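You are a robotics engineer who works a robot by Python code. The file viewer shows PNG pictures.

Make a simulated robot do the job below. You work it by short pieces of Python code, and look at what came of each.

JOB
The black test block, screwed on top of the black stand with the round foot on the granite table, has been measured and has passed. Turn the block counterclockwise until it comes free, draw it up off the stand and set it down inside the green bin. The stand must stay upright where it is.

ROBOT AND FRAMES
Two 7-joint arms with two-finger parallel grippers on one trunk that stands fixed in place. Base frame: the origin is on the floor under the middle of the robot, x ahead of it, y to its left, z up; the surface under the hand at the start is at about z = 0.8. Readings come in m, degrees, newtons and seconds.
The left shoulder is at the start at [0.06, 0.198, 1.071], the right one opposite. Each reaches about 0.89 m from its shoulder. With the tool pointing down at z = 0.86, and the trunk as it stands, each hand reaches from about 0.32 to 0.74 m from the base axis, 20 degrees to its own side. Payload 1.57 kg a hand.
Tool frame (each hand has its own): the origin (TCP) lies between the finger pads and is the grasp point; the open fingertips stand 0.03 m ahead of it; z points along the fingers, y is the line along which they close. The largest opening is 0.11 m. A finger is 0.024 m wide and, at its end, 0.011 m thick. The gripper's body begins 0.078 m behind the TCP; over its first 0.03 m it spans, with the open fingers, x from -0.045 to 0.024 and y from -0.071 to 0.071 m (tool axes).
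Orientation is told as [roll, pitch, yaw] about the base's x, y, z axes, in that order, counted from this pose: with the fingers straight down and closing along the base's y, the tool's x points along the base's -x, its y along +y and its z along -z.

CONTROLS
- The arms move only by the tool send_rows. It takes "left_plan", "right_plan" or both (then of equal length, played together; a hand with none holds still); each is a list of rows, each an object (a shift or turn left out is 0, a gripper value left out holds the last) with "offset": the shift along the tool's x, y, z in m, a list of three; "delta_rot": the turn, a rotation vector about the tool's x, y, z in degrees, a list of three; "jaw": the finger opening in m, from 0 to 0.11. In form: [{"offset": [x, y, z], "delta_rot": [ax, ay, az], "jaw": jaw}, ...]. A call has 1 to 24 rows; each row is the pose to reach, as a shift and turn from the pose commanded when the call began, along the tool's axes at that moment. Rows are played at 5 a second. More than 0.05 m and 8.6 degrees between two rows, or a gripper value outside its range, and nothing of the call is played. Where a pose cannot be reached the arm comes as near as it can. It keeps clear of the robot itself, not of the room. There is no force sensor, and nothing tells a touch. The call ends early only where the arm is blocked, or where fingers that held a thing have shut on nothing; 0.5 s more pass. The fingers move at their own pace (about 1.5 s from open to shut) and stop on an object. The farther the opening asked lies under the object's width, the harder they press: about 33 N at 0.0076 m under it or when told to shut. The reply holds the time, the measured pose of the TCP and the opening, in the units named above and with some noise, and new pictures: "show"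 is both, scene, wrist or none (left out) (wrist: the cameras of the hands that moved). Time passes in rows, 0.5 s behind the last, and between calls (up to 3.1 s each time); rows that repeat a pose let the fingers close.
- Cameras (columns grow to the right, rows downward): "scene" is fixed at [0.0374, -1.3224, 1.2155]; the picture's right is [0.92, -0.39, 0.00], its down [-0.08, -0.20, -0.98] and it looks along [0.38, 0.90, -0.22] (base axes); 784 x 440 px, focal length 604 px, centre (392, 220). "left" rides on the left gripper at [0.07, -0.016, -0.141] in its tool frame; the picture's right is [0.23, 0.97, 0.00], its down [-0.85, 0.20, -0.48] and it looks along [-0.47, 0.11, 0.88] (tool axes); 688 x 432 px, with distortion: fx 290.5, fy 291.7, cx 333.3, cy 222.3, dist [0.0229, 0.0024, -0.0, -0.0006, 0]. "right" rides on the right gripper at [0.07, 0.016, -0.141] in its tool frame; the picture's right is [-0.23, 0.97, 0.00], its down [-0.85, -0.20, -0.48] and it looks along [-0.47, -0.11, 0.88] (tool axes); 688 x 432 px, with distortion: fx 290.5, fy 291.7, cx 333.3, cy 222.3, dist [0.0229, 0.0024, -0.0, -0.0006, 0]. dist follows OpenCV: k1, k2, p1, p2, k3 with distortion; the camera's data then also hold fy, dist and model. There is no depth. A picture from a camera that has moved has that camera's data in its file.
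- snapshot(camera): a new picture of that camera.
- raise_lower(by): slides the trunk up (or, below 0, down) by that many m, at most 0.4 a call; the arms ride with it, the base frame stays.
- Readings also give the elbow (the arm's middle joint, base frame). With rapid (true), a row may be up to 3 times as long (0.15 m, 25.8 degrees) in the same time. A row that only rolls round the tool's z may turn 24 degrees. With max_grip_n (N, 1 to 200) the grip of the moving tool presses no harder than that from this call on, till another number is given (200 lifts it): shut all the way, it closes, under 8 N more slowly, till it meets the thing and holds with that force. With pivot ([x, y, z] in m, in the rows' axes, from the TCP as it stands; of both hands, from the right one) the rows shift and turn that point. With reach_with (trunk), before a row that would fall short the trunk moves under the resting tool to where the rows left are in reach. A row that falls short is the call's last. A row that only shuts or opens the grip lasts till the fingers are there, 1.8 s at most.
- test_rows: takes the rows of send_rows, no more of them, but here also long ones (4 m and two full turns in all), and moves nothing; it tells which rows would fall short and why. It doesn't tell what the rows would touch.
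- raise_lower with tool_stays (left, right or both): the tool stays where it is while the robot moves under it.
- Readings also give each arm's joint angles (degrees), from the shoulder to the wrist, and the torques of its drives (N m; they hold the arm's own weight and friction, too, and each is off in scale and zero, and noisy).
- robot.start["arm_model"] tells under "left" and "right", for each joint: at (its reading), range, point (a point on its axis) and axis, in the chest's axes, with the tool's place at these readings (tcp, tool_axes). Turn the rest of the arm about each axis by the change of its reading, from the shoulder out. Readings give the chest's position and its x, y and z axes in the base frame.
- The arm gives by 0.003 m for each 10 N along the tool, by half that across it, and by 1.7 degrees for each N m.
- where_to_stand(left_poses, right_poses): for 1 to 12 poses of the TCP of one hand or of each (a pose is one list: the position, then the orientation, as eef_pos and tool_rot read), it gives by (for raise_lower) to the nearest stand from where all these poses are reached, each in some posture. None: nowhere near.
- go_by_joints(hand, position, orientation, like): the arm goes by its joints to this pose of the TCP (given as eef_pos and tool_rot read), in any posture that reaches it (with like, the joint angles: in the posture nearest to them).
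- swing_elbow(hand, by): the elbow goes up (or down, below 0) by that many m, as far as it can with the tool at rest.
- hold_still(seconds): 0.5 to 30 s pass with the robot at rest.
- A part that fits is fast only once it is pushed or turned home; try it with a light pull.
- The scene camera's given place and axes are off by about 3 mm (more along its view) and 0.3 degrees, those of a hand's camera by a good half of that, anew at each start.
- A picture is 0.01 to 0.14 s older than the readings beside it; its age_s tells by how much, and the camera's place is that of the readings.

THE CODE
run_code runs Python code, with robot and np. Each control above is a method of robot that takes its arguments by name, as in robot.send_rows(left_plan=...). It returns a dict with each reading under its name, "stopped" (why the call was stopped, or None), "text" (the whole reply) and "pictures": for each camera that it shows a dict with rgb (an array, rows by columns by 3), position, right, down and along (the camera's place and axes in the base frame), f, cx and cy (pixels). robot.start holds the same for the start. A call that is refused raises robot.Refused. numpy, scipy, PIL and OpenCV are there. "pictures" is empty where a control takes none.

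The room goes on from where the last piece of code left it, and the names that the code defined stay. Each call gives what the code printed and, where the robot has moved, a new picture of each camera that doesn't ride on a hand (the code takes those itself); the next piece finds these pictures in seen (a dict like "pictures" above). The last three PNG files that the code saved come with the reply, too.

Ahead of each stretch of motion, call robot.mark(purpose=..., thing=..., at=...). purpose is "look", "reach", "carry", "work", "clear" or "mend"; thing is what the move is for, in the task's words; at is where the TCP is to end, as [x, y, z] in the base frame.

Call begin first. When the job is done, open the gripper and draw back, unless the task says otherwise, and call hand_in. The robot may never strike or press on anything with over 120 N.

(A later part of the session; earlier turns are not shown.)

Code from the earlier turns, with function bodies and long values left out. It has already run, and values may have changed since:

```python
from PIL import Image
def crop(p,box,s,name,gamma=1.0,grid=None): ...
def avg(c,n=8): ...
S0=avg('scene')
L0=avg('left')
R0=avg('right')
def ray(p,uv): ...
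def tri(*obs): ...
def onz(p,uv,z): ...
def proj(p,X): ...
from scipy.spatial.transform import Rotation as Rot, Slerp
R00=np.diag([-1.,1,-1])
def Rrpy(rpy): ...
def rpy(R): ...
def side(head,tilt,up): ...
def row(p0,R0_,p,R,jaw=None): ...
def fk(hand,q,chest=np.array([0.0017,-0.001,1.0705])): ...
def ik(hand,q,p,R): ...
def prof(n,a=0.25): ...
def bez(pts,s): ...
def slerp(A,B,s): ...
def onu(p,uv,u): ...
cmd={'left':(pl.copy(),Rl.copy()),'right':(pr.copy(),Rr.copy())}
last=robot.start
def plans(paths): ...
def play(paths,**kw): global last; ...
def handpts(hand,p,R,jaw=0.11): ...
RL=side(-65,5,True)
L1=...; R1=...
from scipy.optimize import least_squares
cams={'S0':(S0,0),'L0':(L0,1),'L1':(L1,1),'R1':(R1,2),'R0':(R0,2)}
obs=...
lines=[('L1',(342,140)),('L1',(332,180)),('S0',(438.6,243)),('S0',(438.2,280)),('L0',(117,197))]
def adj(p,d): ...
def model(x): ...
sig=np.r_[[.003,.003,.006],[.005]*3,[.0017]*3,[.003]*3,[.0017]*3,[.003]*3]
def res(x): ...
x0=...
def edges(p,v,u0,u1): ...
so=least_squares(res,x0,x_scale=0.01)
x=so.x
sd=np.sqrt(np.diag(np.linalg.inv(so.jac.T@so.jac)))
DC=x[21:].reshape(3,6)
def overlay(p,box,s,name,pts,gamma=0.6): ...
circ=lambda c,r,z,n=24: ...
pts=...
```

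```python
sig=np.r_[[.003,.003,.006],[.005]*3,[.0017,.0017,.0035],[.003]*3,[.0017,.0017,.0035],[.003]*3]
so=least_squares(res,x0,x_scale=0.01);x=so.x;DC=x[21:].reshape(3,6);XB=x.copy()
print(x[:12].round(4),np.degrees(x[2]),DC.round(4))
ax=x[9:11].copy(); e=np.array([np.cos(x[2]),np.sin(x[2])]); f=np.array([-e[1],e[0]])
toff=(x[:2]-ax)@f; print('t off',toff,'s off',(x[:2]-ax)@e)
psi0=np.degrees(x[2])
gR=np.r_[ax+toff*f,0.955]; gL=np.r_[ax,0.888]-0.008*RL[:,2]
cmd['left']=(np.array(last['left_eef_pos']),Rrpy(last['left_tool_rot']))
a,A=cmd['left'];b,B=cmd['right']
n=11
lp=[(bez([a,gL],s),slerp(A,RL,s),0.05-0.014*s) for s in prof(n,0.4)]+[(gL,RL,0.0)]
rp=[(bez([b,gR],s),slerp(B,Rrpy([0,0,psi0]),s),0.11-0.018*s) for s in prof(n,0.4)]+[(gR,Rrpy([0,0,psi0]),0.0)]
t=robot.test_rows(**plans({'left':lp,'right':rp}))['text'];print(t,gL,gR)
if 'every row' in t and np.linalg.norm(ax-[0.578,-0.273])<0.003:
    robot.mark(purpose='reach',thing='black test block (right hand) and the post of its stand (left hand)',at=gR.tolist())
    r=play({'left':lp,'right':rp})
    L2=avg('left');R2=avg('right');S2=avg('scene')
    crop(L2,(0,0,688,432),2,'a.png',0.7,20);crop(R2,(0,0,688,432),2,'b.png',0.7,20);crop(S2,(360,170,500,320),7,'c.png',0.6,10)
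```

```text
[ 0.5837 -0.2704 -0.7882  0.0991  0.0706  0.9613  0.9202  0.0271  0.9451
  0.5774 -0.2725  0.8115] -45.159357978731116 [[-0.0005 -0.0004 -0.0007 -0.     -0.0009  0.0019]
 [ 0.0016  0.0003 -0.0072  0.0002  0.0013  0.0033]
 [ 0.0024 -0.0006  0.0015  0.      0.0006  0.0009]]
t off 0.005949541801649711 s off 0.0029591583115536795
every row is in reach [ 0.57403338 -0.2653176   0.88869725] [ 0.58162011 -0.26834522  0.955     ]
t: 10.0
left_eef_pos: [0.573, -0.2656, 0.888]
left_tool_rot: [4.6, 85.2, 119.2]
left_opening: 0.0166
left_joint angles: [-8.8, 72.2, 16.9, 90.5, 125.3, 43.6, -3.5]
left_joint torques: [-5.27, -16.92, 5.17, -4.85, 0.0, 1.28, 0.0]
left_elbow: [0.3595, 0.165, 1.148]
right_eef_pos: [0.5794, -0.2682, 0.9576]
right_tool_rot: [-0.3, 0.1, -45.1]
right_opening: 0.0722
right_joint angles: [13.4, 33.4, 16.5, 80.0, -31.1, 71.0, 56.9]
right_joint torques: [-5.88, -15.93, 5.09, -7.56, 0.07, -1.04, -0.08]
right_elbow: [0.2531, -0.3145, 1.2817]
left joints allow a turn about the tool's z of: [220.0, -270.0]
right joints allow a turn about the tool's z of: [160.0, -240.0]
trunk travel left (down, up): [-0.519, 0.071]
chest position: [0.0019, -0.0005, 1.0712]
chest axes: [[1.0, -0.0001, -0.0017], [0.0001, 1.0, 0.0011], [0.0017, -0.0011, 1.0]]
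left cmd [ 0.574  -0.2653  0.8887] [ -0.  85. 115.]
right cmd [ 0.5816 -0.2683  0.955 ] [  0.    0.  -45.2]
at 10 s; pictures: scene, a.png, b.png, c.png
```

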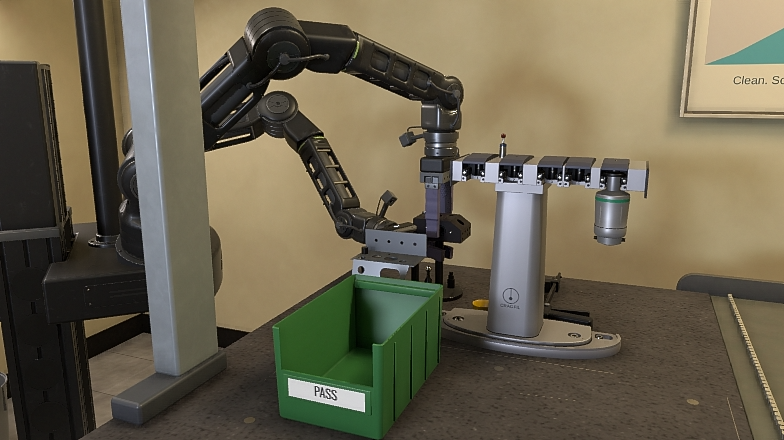

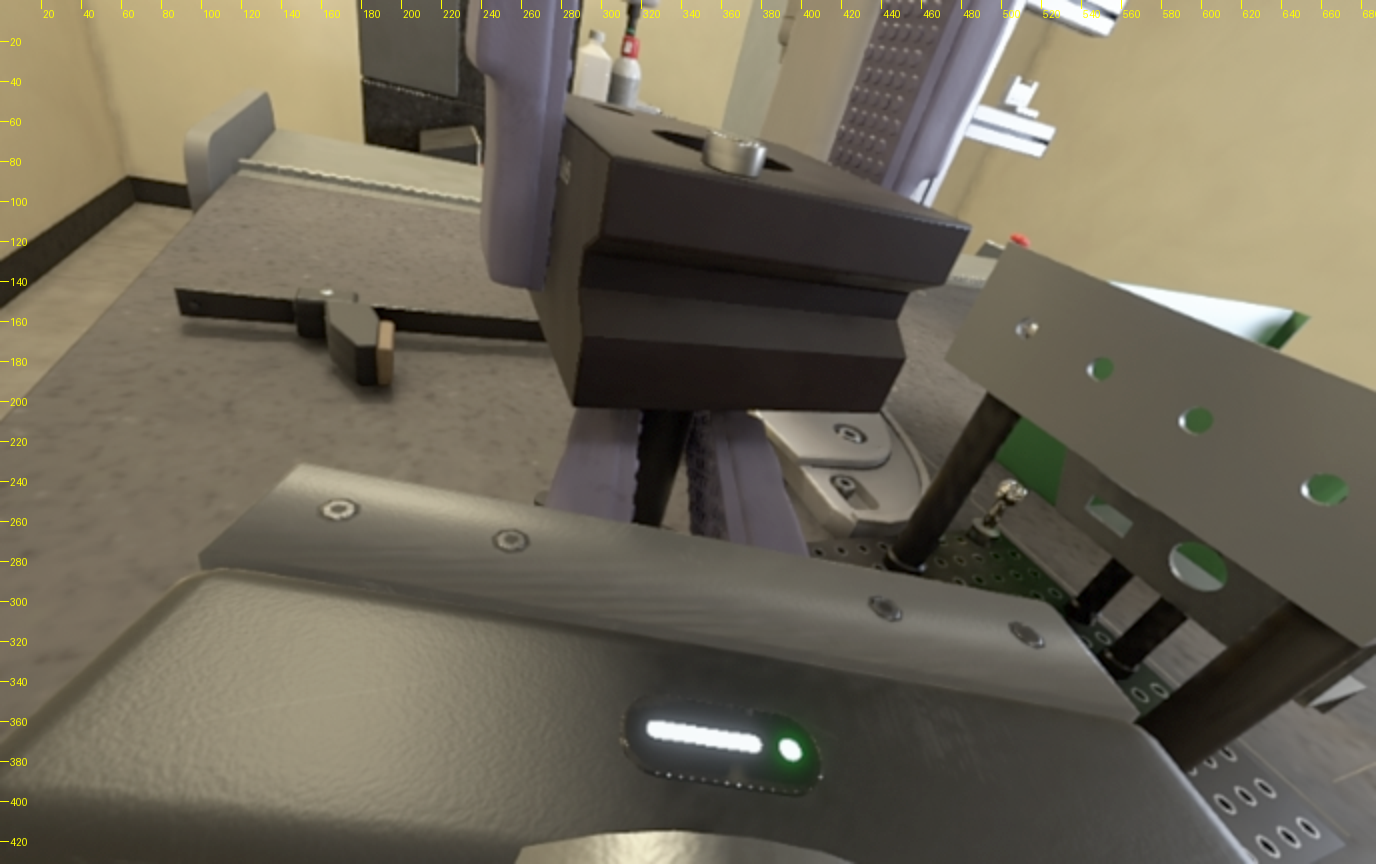

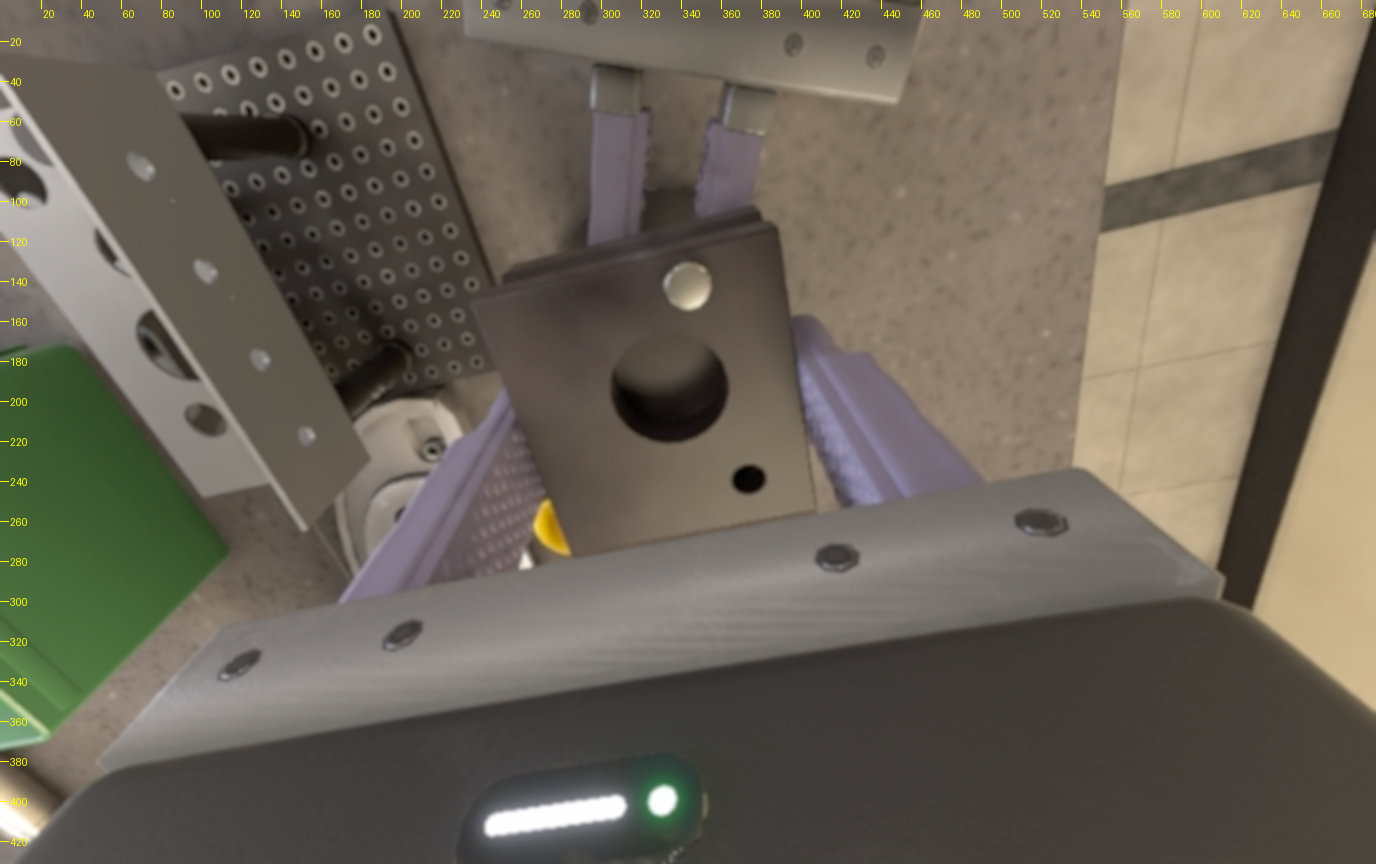

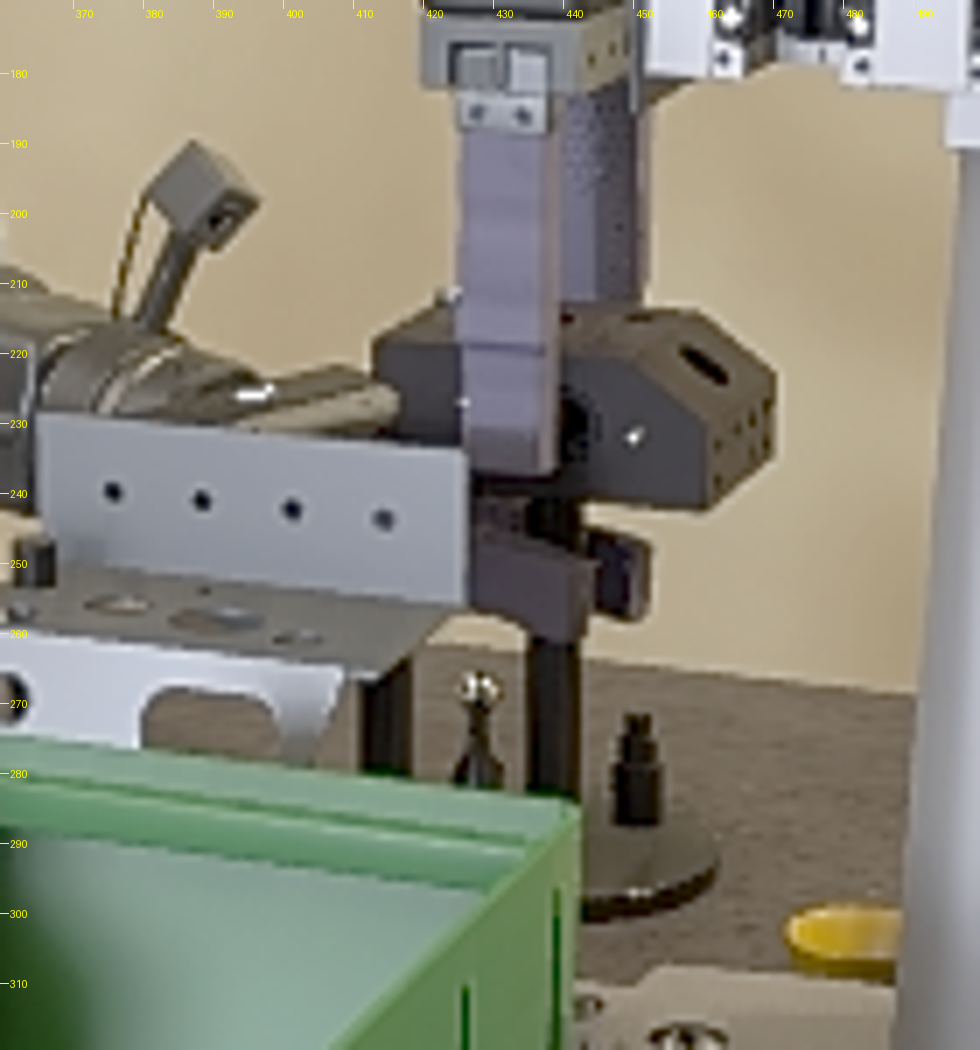

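```python
cmd['right']=(np.array([0.5795,-0.2674,0.9578]),Rrpy([0,0,psi0]))
ax=np.array([0.5768,-0.2727])
def turn(p,R,deg,dz=0.0,c=None):
    c=ax if c is None else c
    Q=Rot.from_euler('z',deg,degrees=True).as_matrix();C=np.r_[c,0]
    return Q@(p-C)+C+[0,0,dz],Q@R
b,B=cmd['right']
rp=[turn(b,B,60*s,0.0003*s) for s in prof(8,0.4)]
robot.mark(purpose='work',thing='black test block: turn counterclockwise',at=rp[-1][0].tolist())
r=play({'right':rp})
def views():
    L,R,S=avg('left'),avg('right'),avg('scene')
    crop(L,(0,0,688,432),2,'a.png',0.7,20);crop(R,(0,0,688,432),2,'b.png',0.7,20);crop(S,(360,170,500,320),7,'c.png',0.6,10)
    return L,R,S
L3,R3,S3=views()
```

```text
t: 11.9
left_eef_pos: [0.5744, -0.2657, 0.8901]
left_tool_rot: [4.7, 85.3, 119.6]
left_opening: 0.0166
left_joint angles: [-8.8, 72.3, 17.0, 90.6, 125.7, 43.7, -3.8]
left_joint torques: [-5.85, -16.77, 5.39, -4.91, 0.13, 1.23, -0.12]
left_elbow: [0.3595, 0.165, 1.148]
right_eef_pos: [0.5734, -0.2686, 0.9573]
right_tool_rot: [-0.3, 0.0, 14.6]
right_opening: 0.0722
right_joint angles: [19.5, 33.2, 25.0, 82.0, -35.7, 71.8, 0.1]
right_joint torques: [-5.91, -14.88, 5.96, -5.97, 0.43, -1.25, -0.1]
right_elbow: [0.2477, -0.3271, 1.2794]
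right joints allow a turn about the tool's z of: [220.0, -180.0]
trunk travel left (down, up): [-0.519, 0.071]
chest position: [0.0019, -0.0006, 1.0712]
chest axes: [[1.0, -0.0001, -0.0017], [0.0001, 1.0, 0.0012], [0.0017, -0.0012, 1.0]]
right cmd [ 0.5736 -0.2677  0.9581] [ 0.   0.  14.8]
at 12 s; pictures: scene, a.png, b.png, c.png
```

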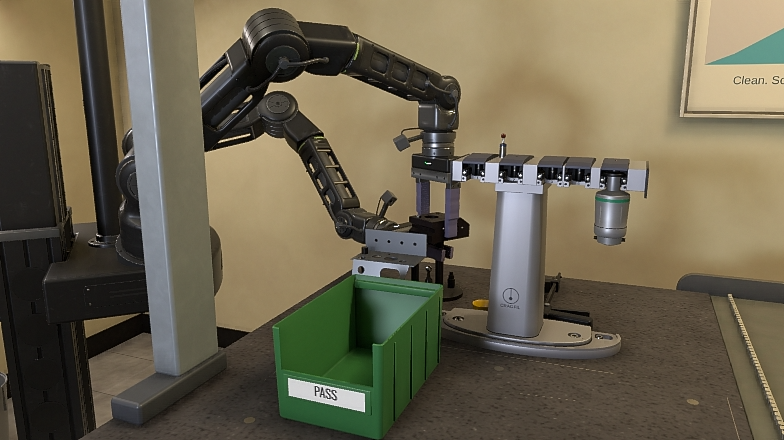

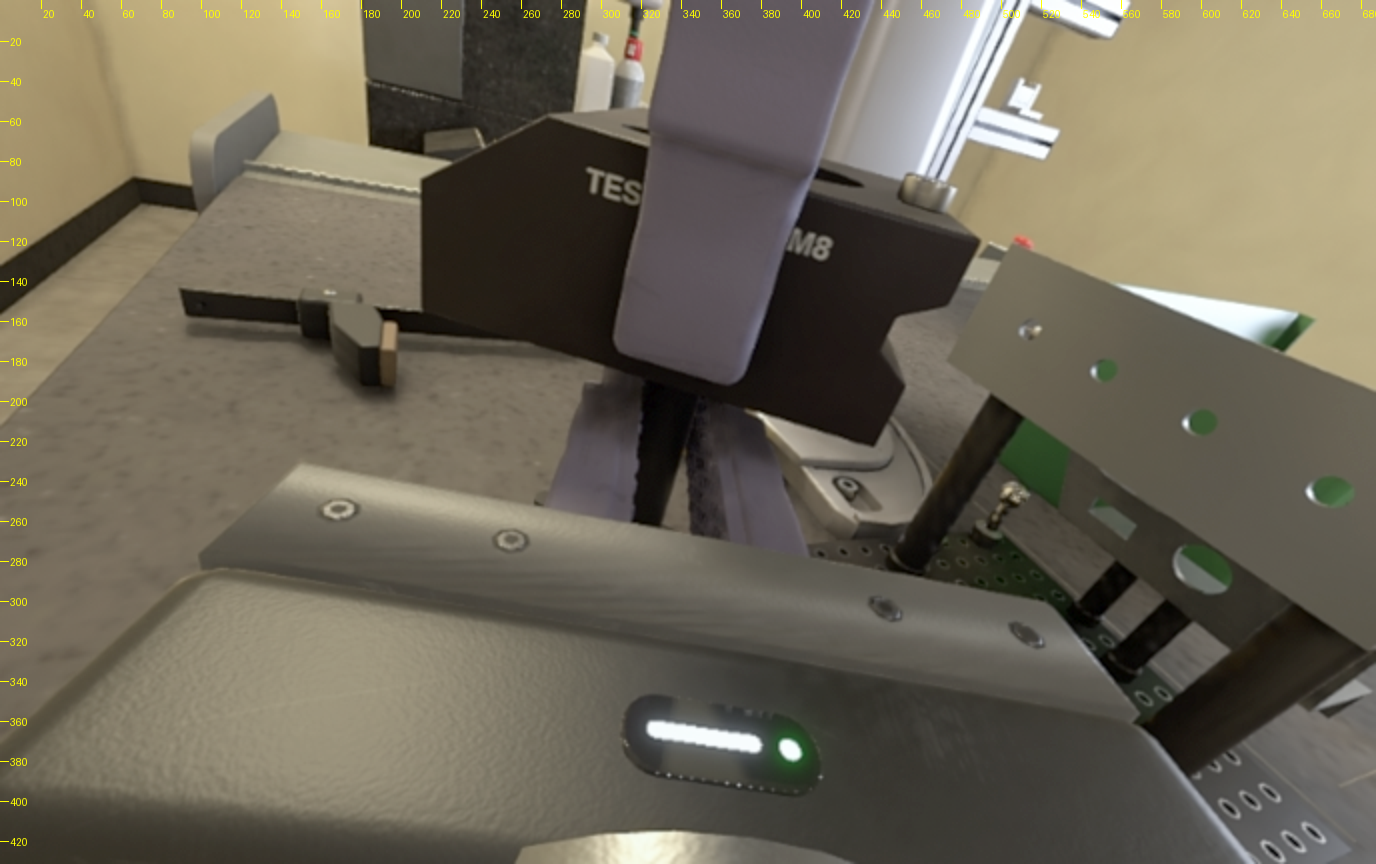

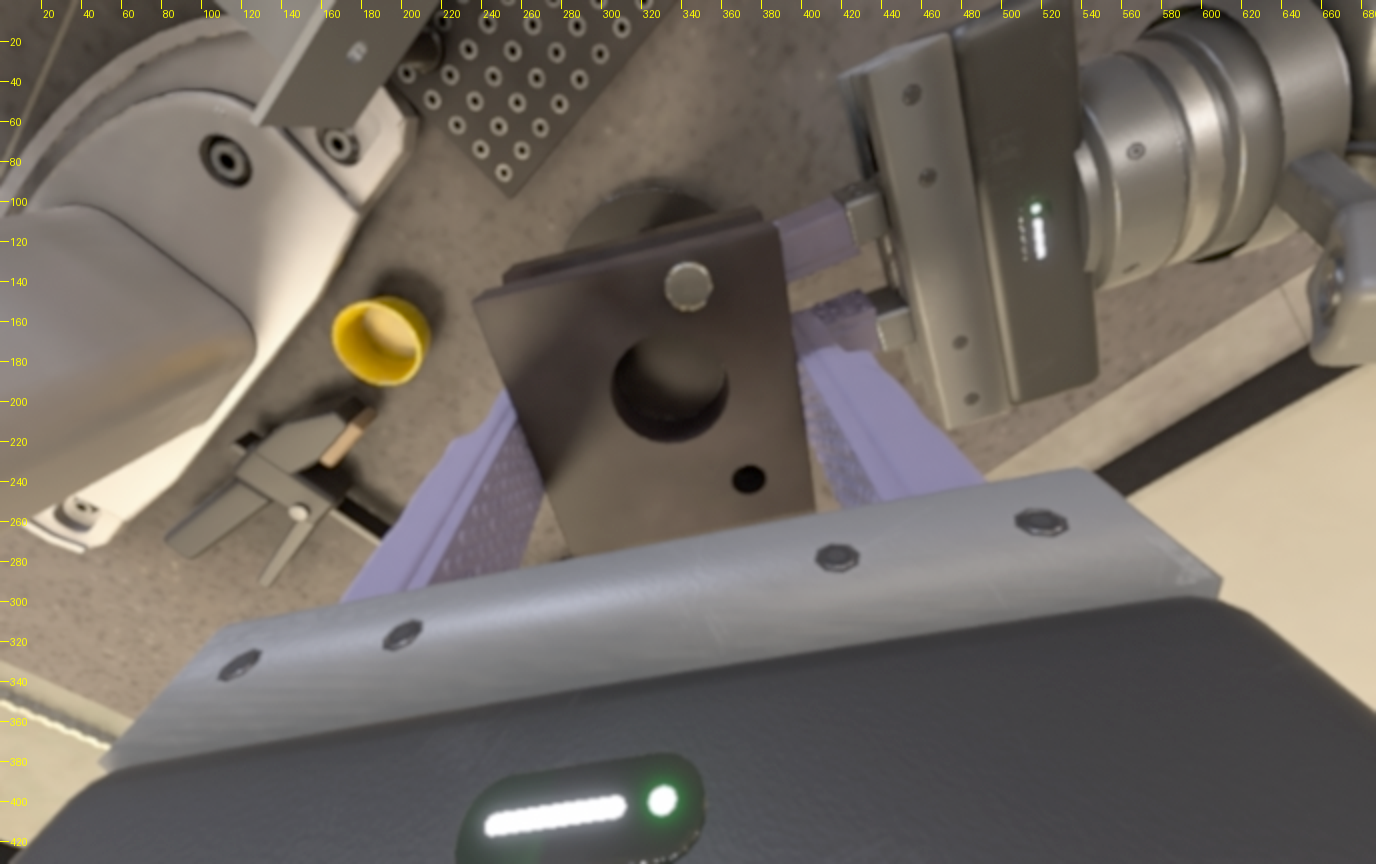

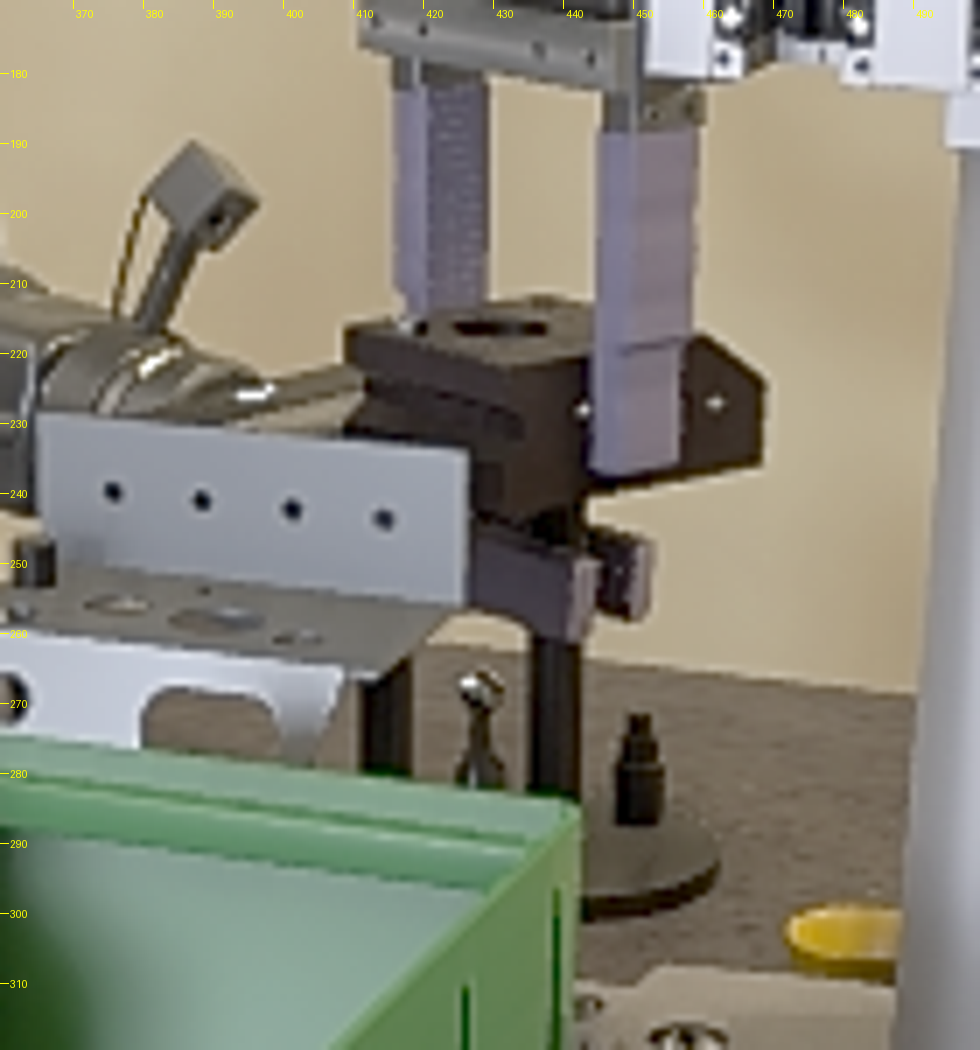

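```python
uv_=lambda P:(round((P[0]+P[1])*.7071,3),round((P[0]-P[1])*.7071,3))
for q in [(126,168),(40,101),(122,185),(180,105),(60,263),(112,79)]:
    P_=onz(R3,q,0.822);print(q,P_,uv_(P_))
print('post uv',uv_(ax))
b,B=cmd['right']
for end in (160,170,180,190):
    print(end,robot.test_rows(**plans({'right':[turn(b,B,end*s,0.0006*s) for s in prof(14)]}))['text'])
ws=[turn(b,B,d) for d in (85,170)]+[turn(b,B,d,0.048) for d in (170,80,-10,-100,-190)]+[turn(b,B,d) for d in (-190,-100,-10,80,170)]
print(robot.test_rows(**plans({'right':ws}))['text'])
crop(S3,(380,100,560,200),7,'a.png',0.7,10)
```

```text
(126, 168) [ 0.5986 -0.4697  0.822 ] (np.float64(0.091), np.float64(0.755))
(40, 101) [ 0.5413 -0.5229  0.822 ] (np.float64(0.013), np.float64(0.752))
(122, 185) [ 0.6164 -0.4792  0.822 ] (np.float64(0.097), np.float64(0.775))
(180, 105) [ 0.5396 -0.4049  0.822 ] (np.float64(0.095), np.float64(0.668))
(60, 263) [ 0.7143 -0.5781  0.822 ] (np.float64(0.096), np.float64(0.914))
(112, 79) [ 0.5214 -0.4565  0.822 ] (np.float64(0.046), np.float64(0.691))
post uv (np.float64(0.215), np.float64(0.601))
160 every row is in reach
170 every row is in reach
180 every row is in reach
190 every row is in reach
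every row is in reach
at 12 s; pictures: scene, a.png
```

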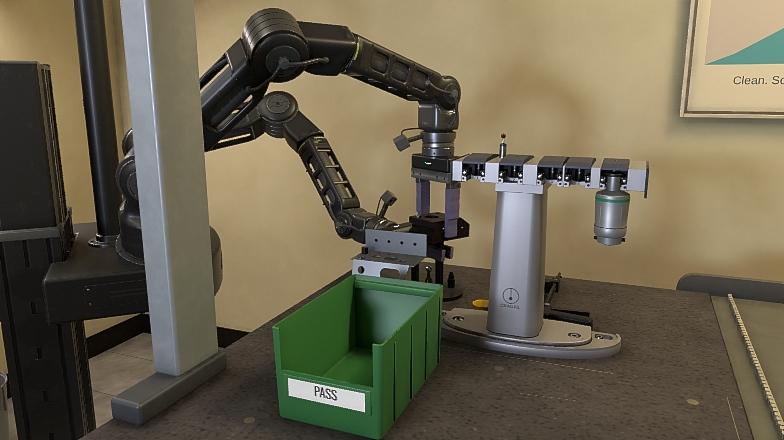

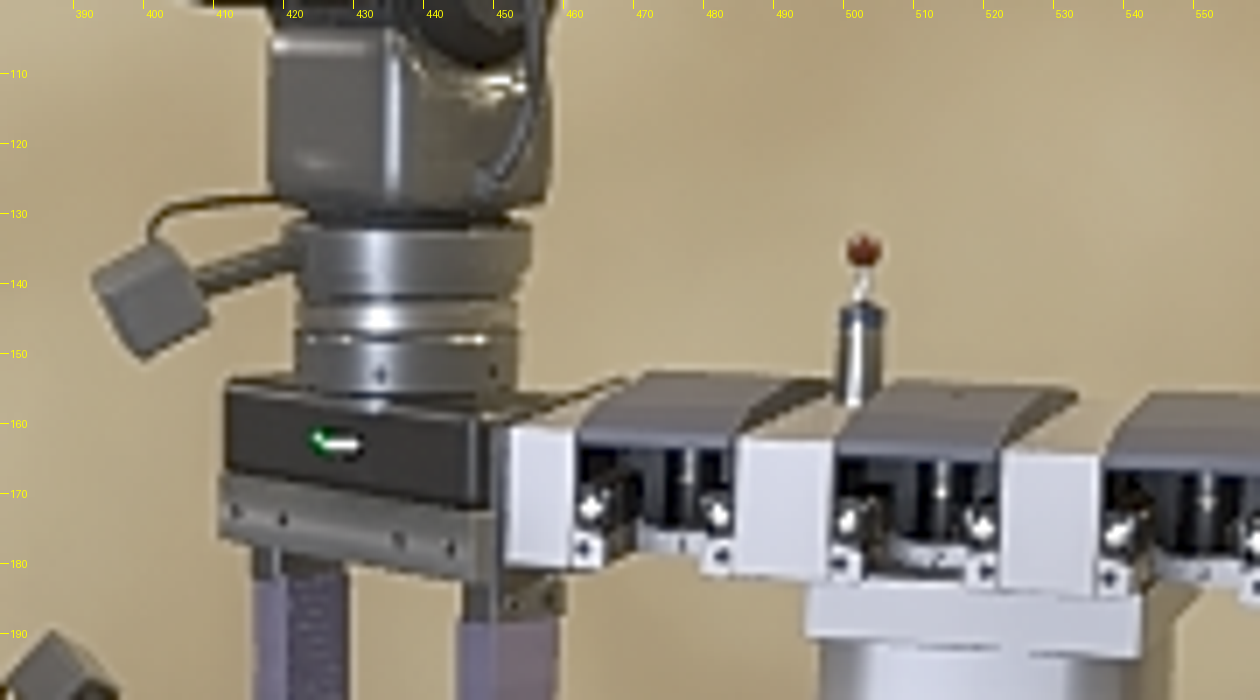

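```python
b,B=cmd['right']
ss=prof(14)
pull=[0]*12+[0.0015,0.004]
rp=[turn(b,B,170*s,0.0006*s+d) for s,d in zip(ss,pull)]
robot.mark(purpose='work',thing='black test block: turn counterclockwise, light pull at the end',at=rp[-1][0].tolist())
r=play({'right':rp})
L4,R4,S4=views()
def tcp(p,hand):
    s=-1 if hand=='left' else 1
    p0=L0 if hand=='left' else R0
    M0=np.stack([p0['right'],p0['down'],p0['along']],1);M=np.stack([p['right'],p['down'],p['along']],1)
    R=M@M0.T@R00
    return (p['position']-R@np.array([0.07,s*0.016,-0.141])).round(4)
print([tcp(p,'left') for p in (L2,L3,L4)]);print([tcp(p,'right') for p in (R2,R3,R4)])
```

```text
t: 14.9
left_eef_pos: [0.5742, -0.2664, 0.8899]
left_tool_rot: [-0.7, 85.4, 113.9]
left_opening: 0.0166
left_joint angles: [-8.9, 71.9, 16.9, 91.1, 126.1, 43.9, -4.6]
left_joint torques: [-5.21, -17.2, 4.97, -4.97, 0.68, 0.91, 0.18]
left_elbow: [0.3586, 0.1642, 1.1481]
right_eef_pos: [0.5807, -0.2799, 0.9577]
right_tool_rot: [0.2, 0.1, -175.4]
right_opening: 0.0722
right_joint angles: [31.4, 38.3, 42.8, 79.9, -46.6, 77.4, -165.8]
right_joint torques: [-6.37, -19.97, 8.25, -5.86, 0.58, 1.01, -0.05]
right_elbow: [0.2554, -0.3574, 1.2513]
right joints allow a turn about the tool's z of: [360.0, 0.0]
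trunk travel left (down, up): [-0.519, 0.071]
chest position: [0.0029, -0.0015, 1.0708]
chest axes: [[1.0, 0.0001, -0.003], [-0.0001, 1.0, 0.0013], [0.003, -0.0013, 1.0]]
right cmd [ 0.5791 -0.2782  0.9627] [   0.     0.  -175.2]
[array([ 0.5742, -0.2647,  0.8879]), array([ 0.5759, -0.2649,  0.8886]), array([ 0.5744, -0.2637,  0.8892])]
[array([ 0.5799, -0.2685,  0.9573]), array([ 0.5746, -0.2689,  0.9567]), array([ 0.5801, -0.28  ,  0.9569])]
at 15 s; pictures: scene, a.png, b.png, c.png
```

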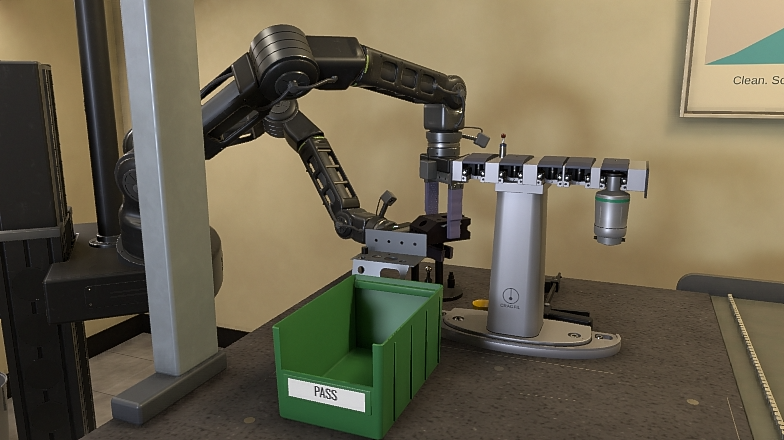

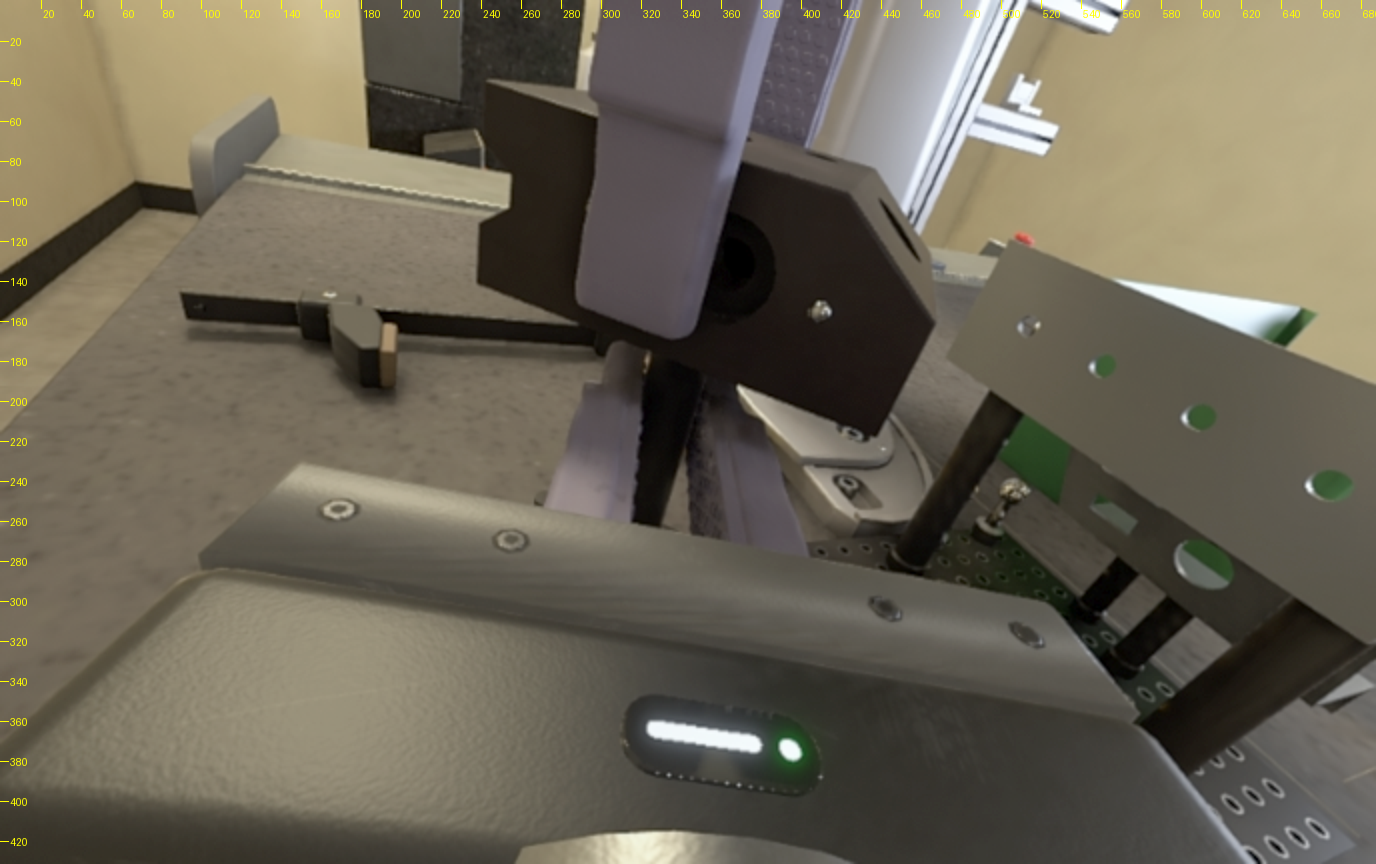

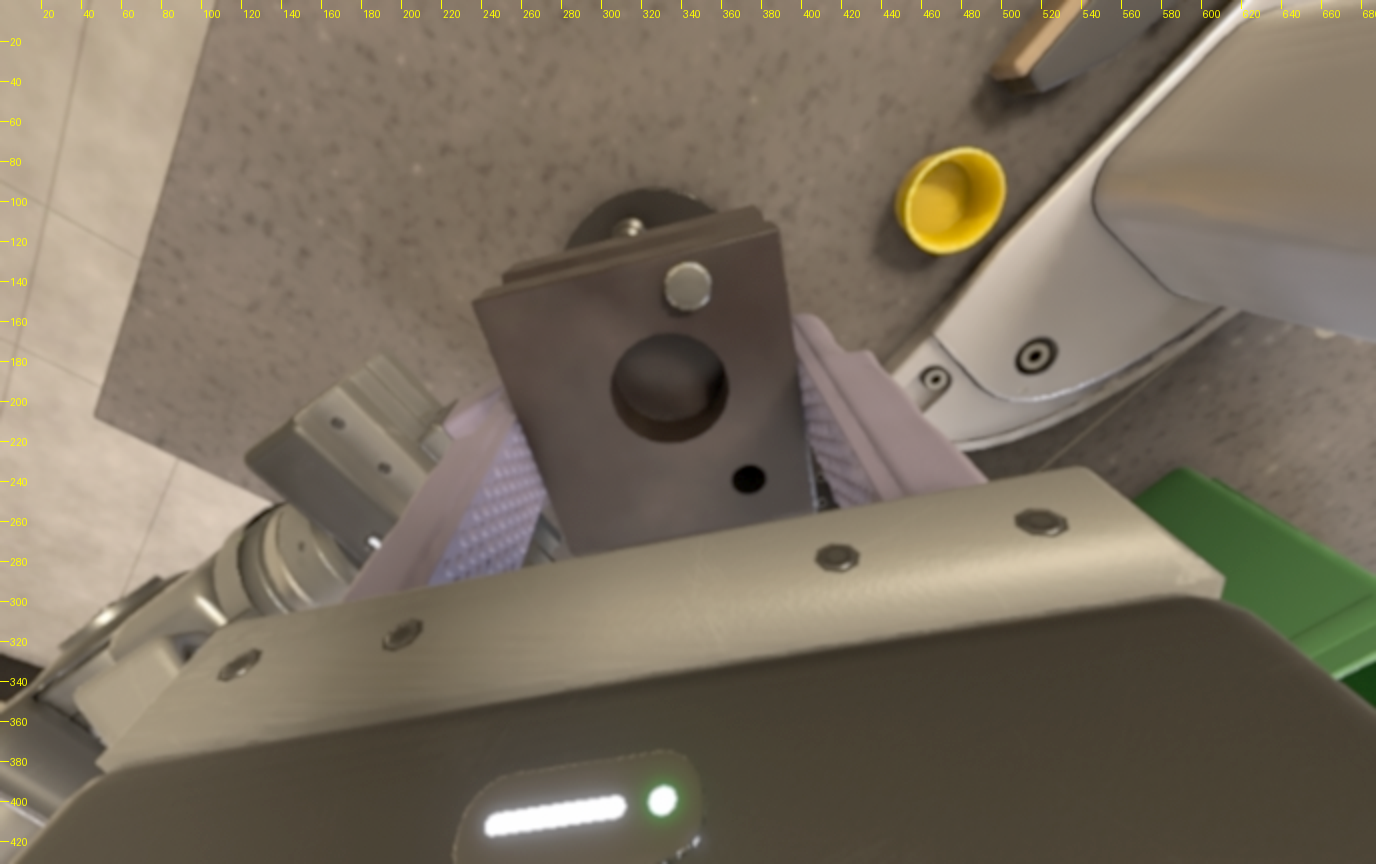

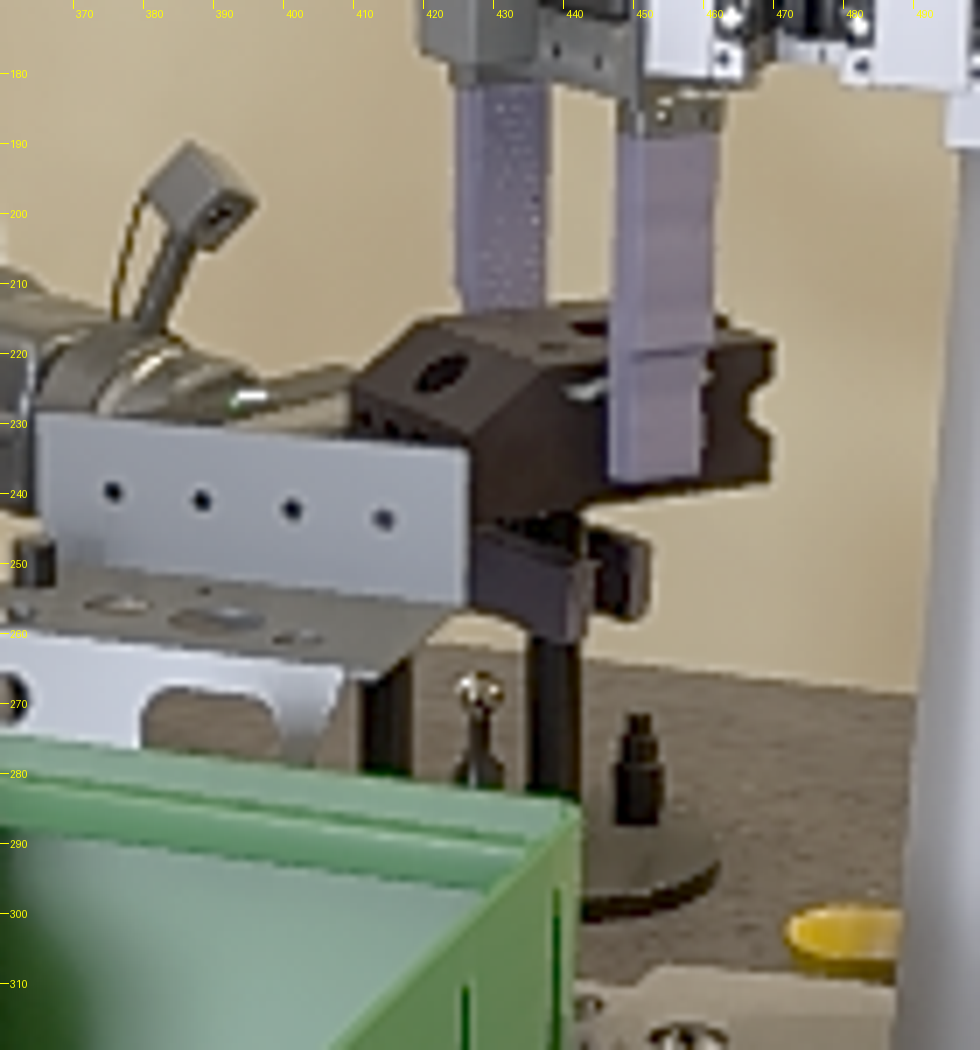

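```python
ax=np.array([0.5776,-0.2738])
b,B=cmd['right']
g=np.array([0.5801,-0.2796,0.9662])
robot.mark(purpose='work',thing='black test block: light pull to try whether it is free',at=g.tolist())
r=play({'right':[((b+g)/2,B),(g,B)]})
L5,R5,S5=views()
print([tcp(p,'left') for p in (L2,L3,L4,L5)]);print([tcp(p,'right') for p in (R2,R3,R4,R5)])
```

```text
t: 15.4
left_eef_pos: [0.574, -0.2669, 0.8899]
left_tool_rot: [-0.1, 85.2, 114.6]
left_opening: 0.0166
left_joint angles: [-9.0, 71.8, 16.9, 91.2, 126.1, 43.8, -4.5]
left_joint torques: [-4.53, -17.29, 4.77, -4.91, 0.77, 0.96, 0.18]
left_elbow: [0.3574, 0.1673, 1.1508]
right_eef_pos: [0.5806, -0.2804, 0.9577]
right_tool_rot: [0.2, 0.0, -175.3]
right_opening: 0.0722
right_joint angles: [31.4, 38.3, 42.8, 79.9, -46.5, 77.5, -166.0]
right_joint torques: [-7.47, -23.97, 9.32, -8.34, 0.27, 1.0, -0.07]
right_elbow: [0.2534, -0.3581, 1.2514]
right joints allow a turn about the tool's z of: [360.0, 0.0]
trunk travel left (down, up): [-0.519, 0.071]
chest position: [0.0031, -0.0016, 1.0708]
chest axes: [[1.0, 0.0, -0.0032], [0.0, 1.0, 0.0014], [0.0032, -0.0014, 1.0]]
right cmd [ 0.5801 -0.2796  0.9662] [   0.     0.  -175.2]
[array([ 0.5742, -0.2647,  0.8879]), array([ 0.5759, -0.2649,  0.8886]), array([ 0.5744, -0.2637,  0.8892]), array([ 0.5743, -0.2642,  0.8891])]
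[array([ 0.5799, -0.2685,  0.9573]), array([ 0.5746, -0.2689,  0.9567]), array([ 0.5801, -0.28  ,  0.9569]), array([ 0.5804, -0.2806,  0.9578])]
at 15 s; pictures: scene, a.png, b.png, c.png
```

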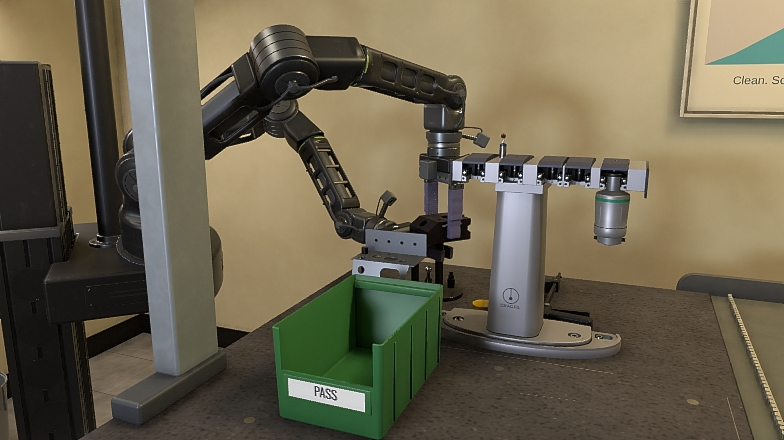

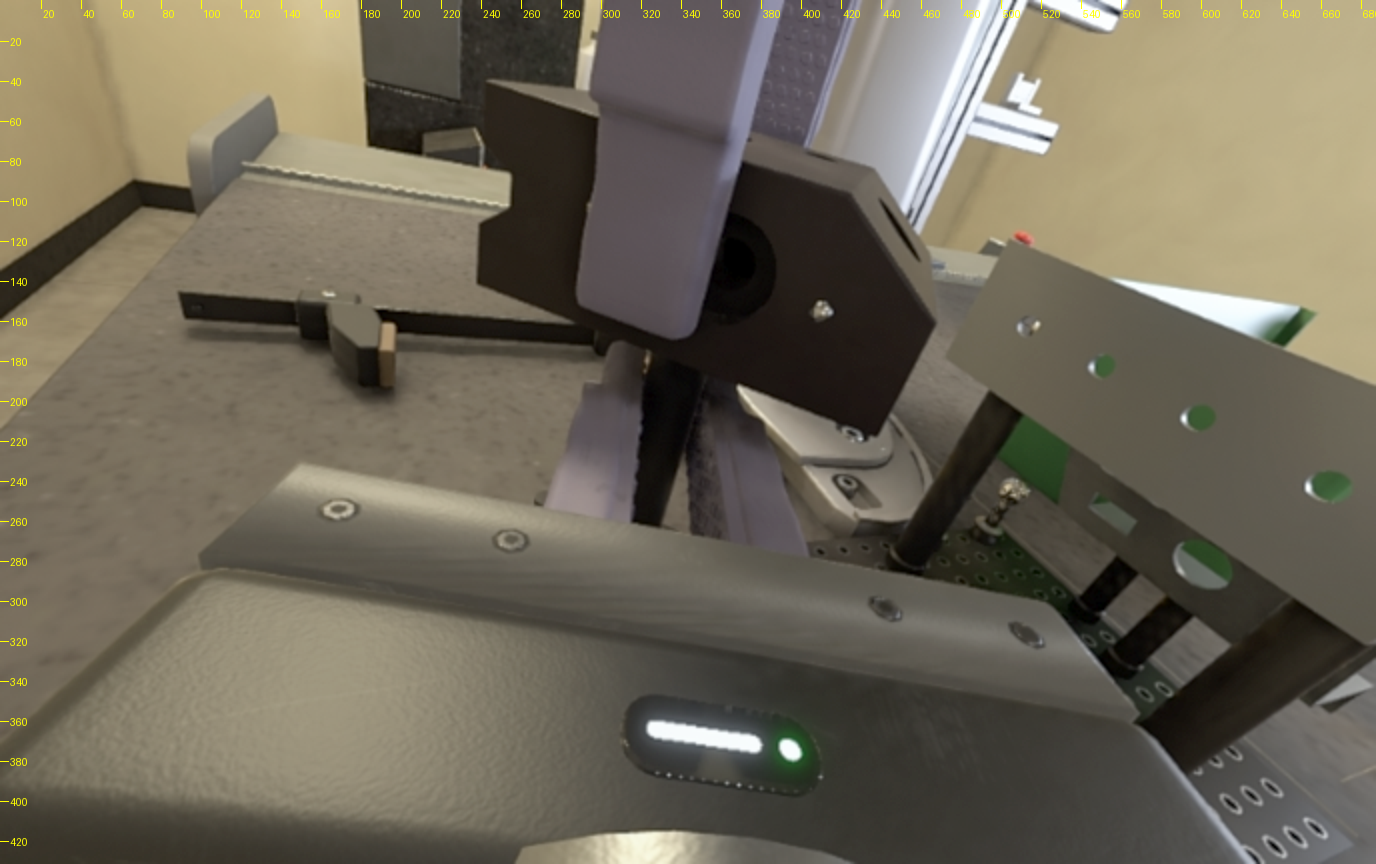

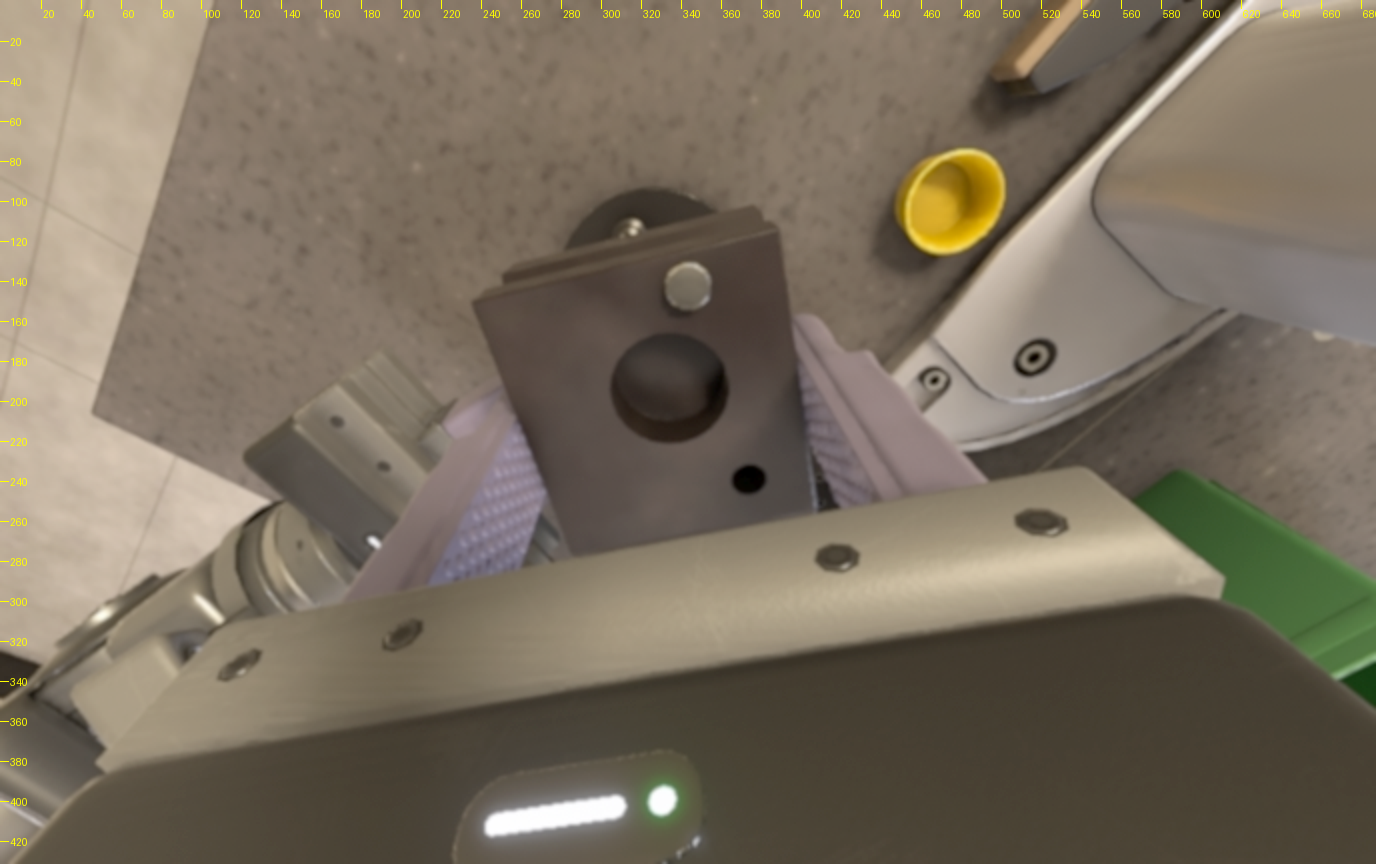

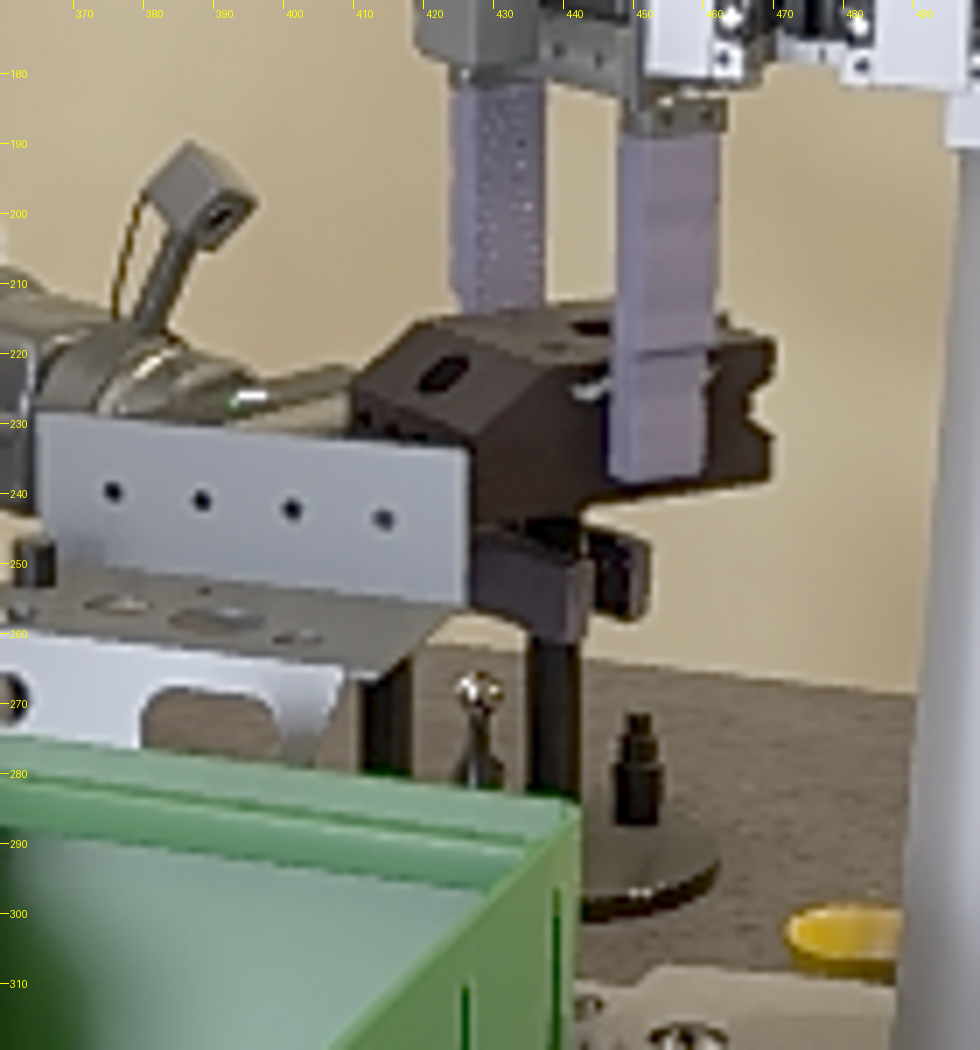

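```python
b,B=cmd['right']
xy=np.array([0.5802,-0.2798])
Rz=lambda d:Rot.from_euler('z',d,degrees=True).as_matrix()
W=lambda z,d,j=None:(np.r_[xy,z],Rz(d)@B,j)
angs=[-8,-24]+list(np.linspace(-24,-334.7,14)[1:])+[-352]
rp=[W(0.959,0),W(0.959,0,0.098),W(0.977,0),W(0.999,0)]+[W(1.006,a) for a in angs]+[W(1.0,-360),W(0.982,-360),W(0.965,-360),W(0.957,-360)]
print(len(rp))
t=robot.test_rows(**plans({'right':rp}))['text'];print(t)
if 'every row' in t:
    robot.mark(purpose='reach',thing='black test block: grip anew with the wrist wound back',at=rp[-1][0].tolist())
    r=play({'right':rp})
    L6,R6,S6=views()
```

```text
24
right hand would fall short: row 13, 14, 15, 16, 17, 18, 19, 20 (row 13: joint 6, 7 at its end (1 is at the shoulder); short by 0.002 m and 166.0 degrees; another posture of the arm reaches the last pose; with reach_with the robot looks for a place from which the rows are in reach)
at 15 s; pictures: scene
```

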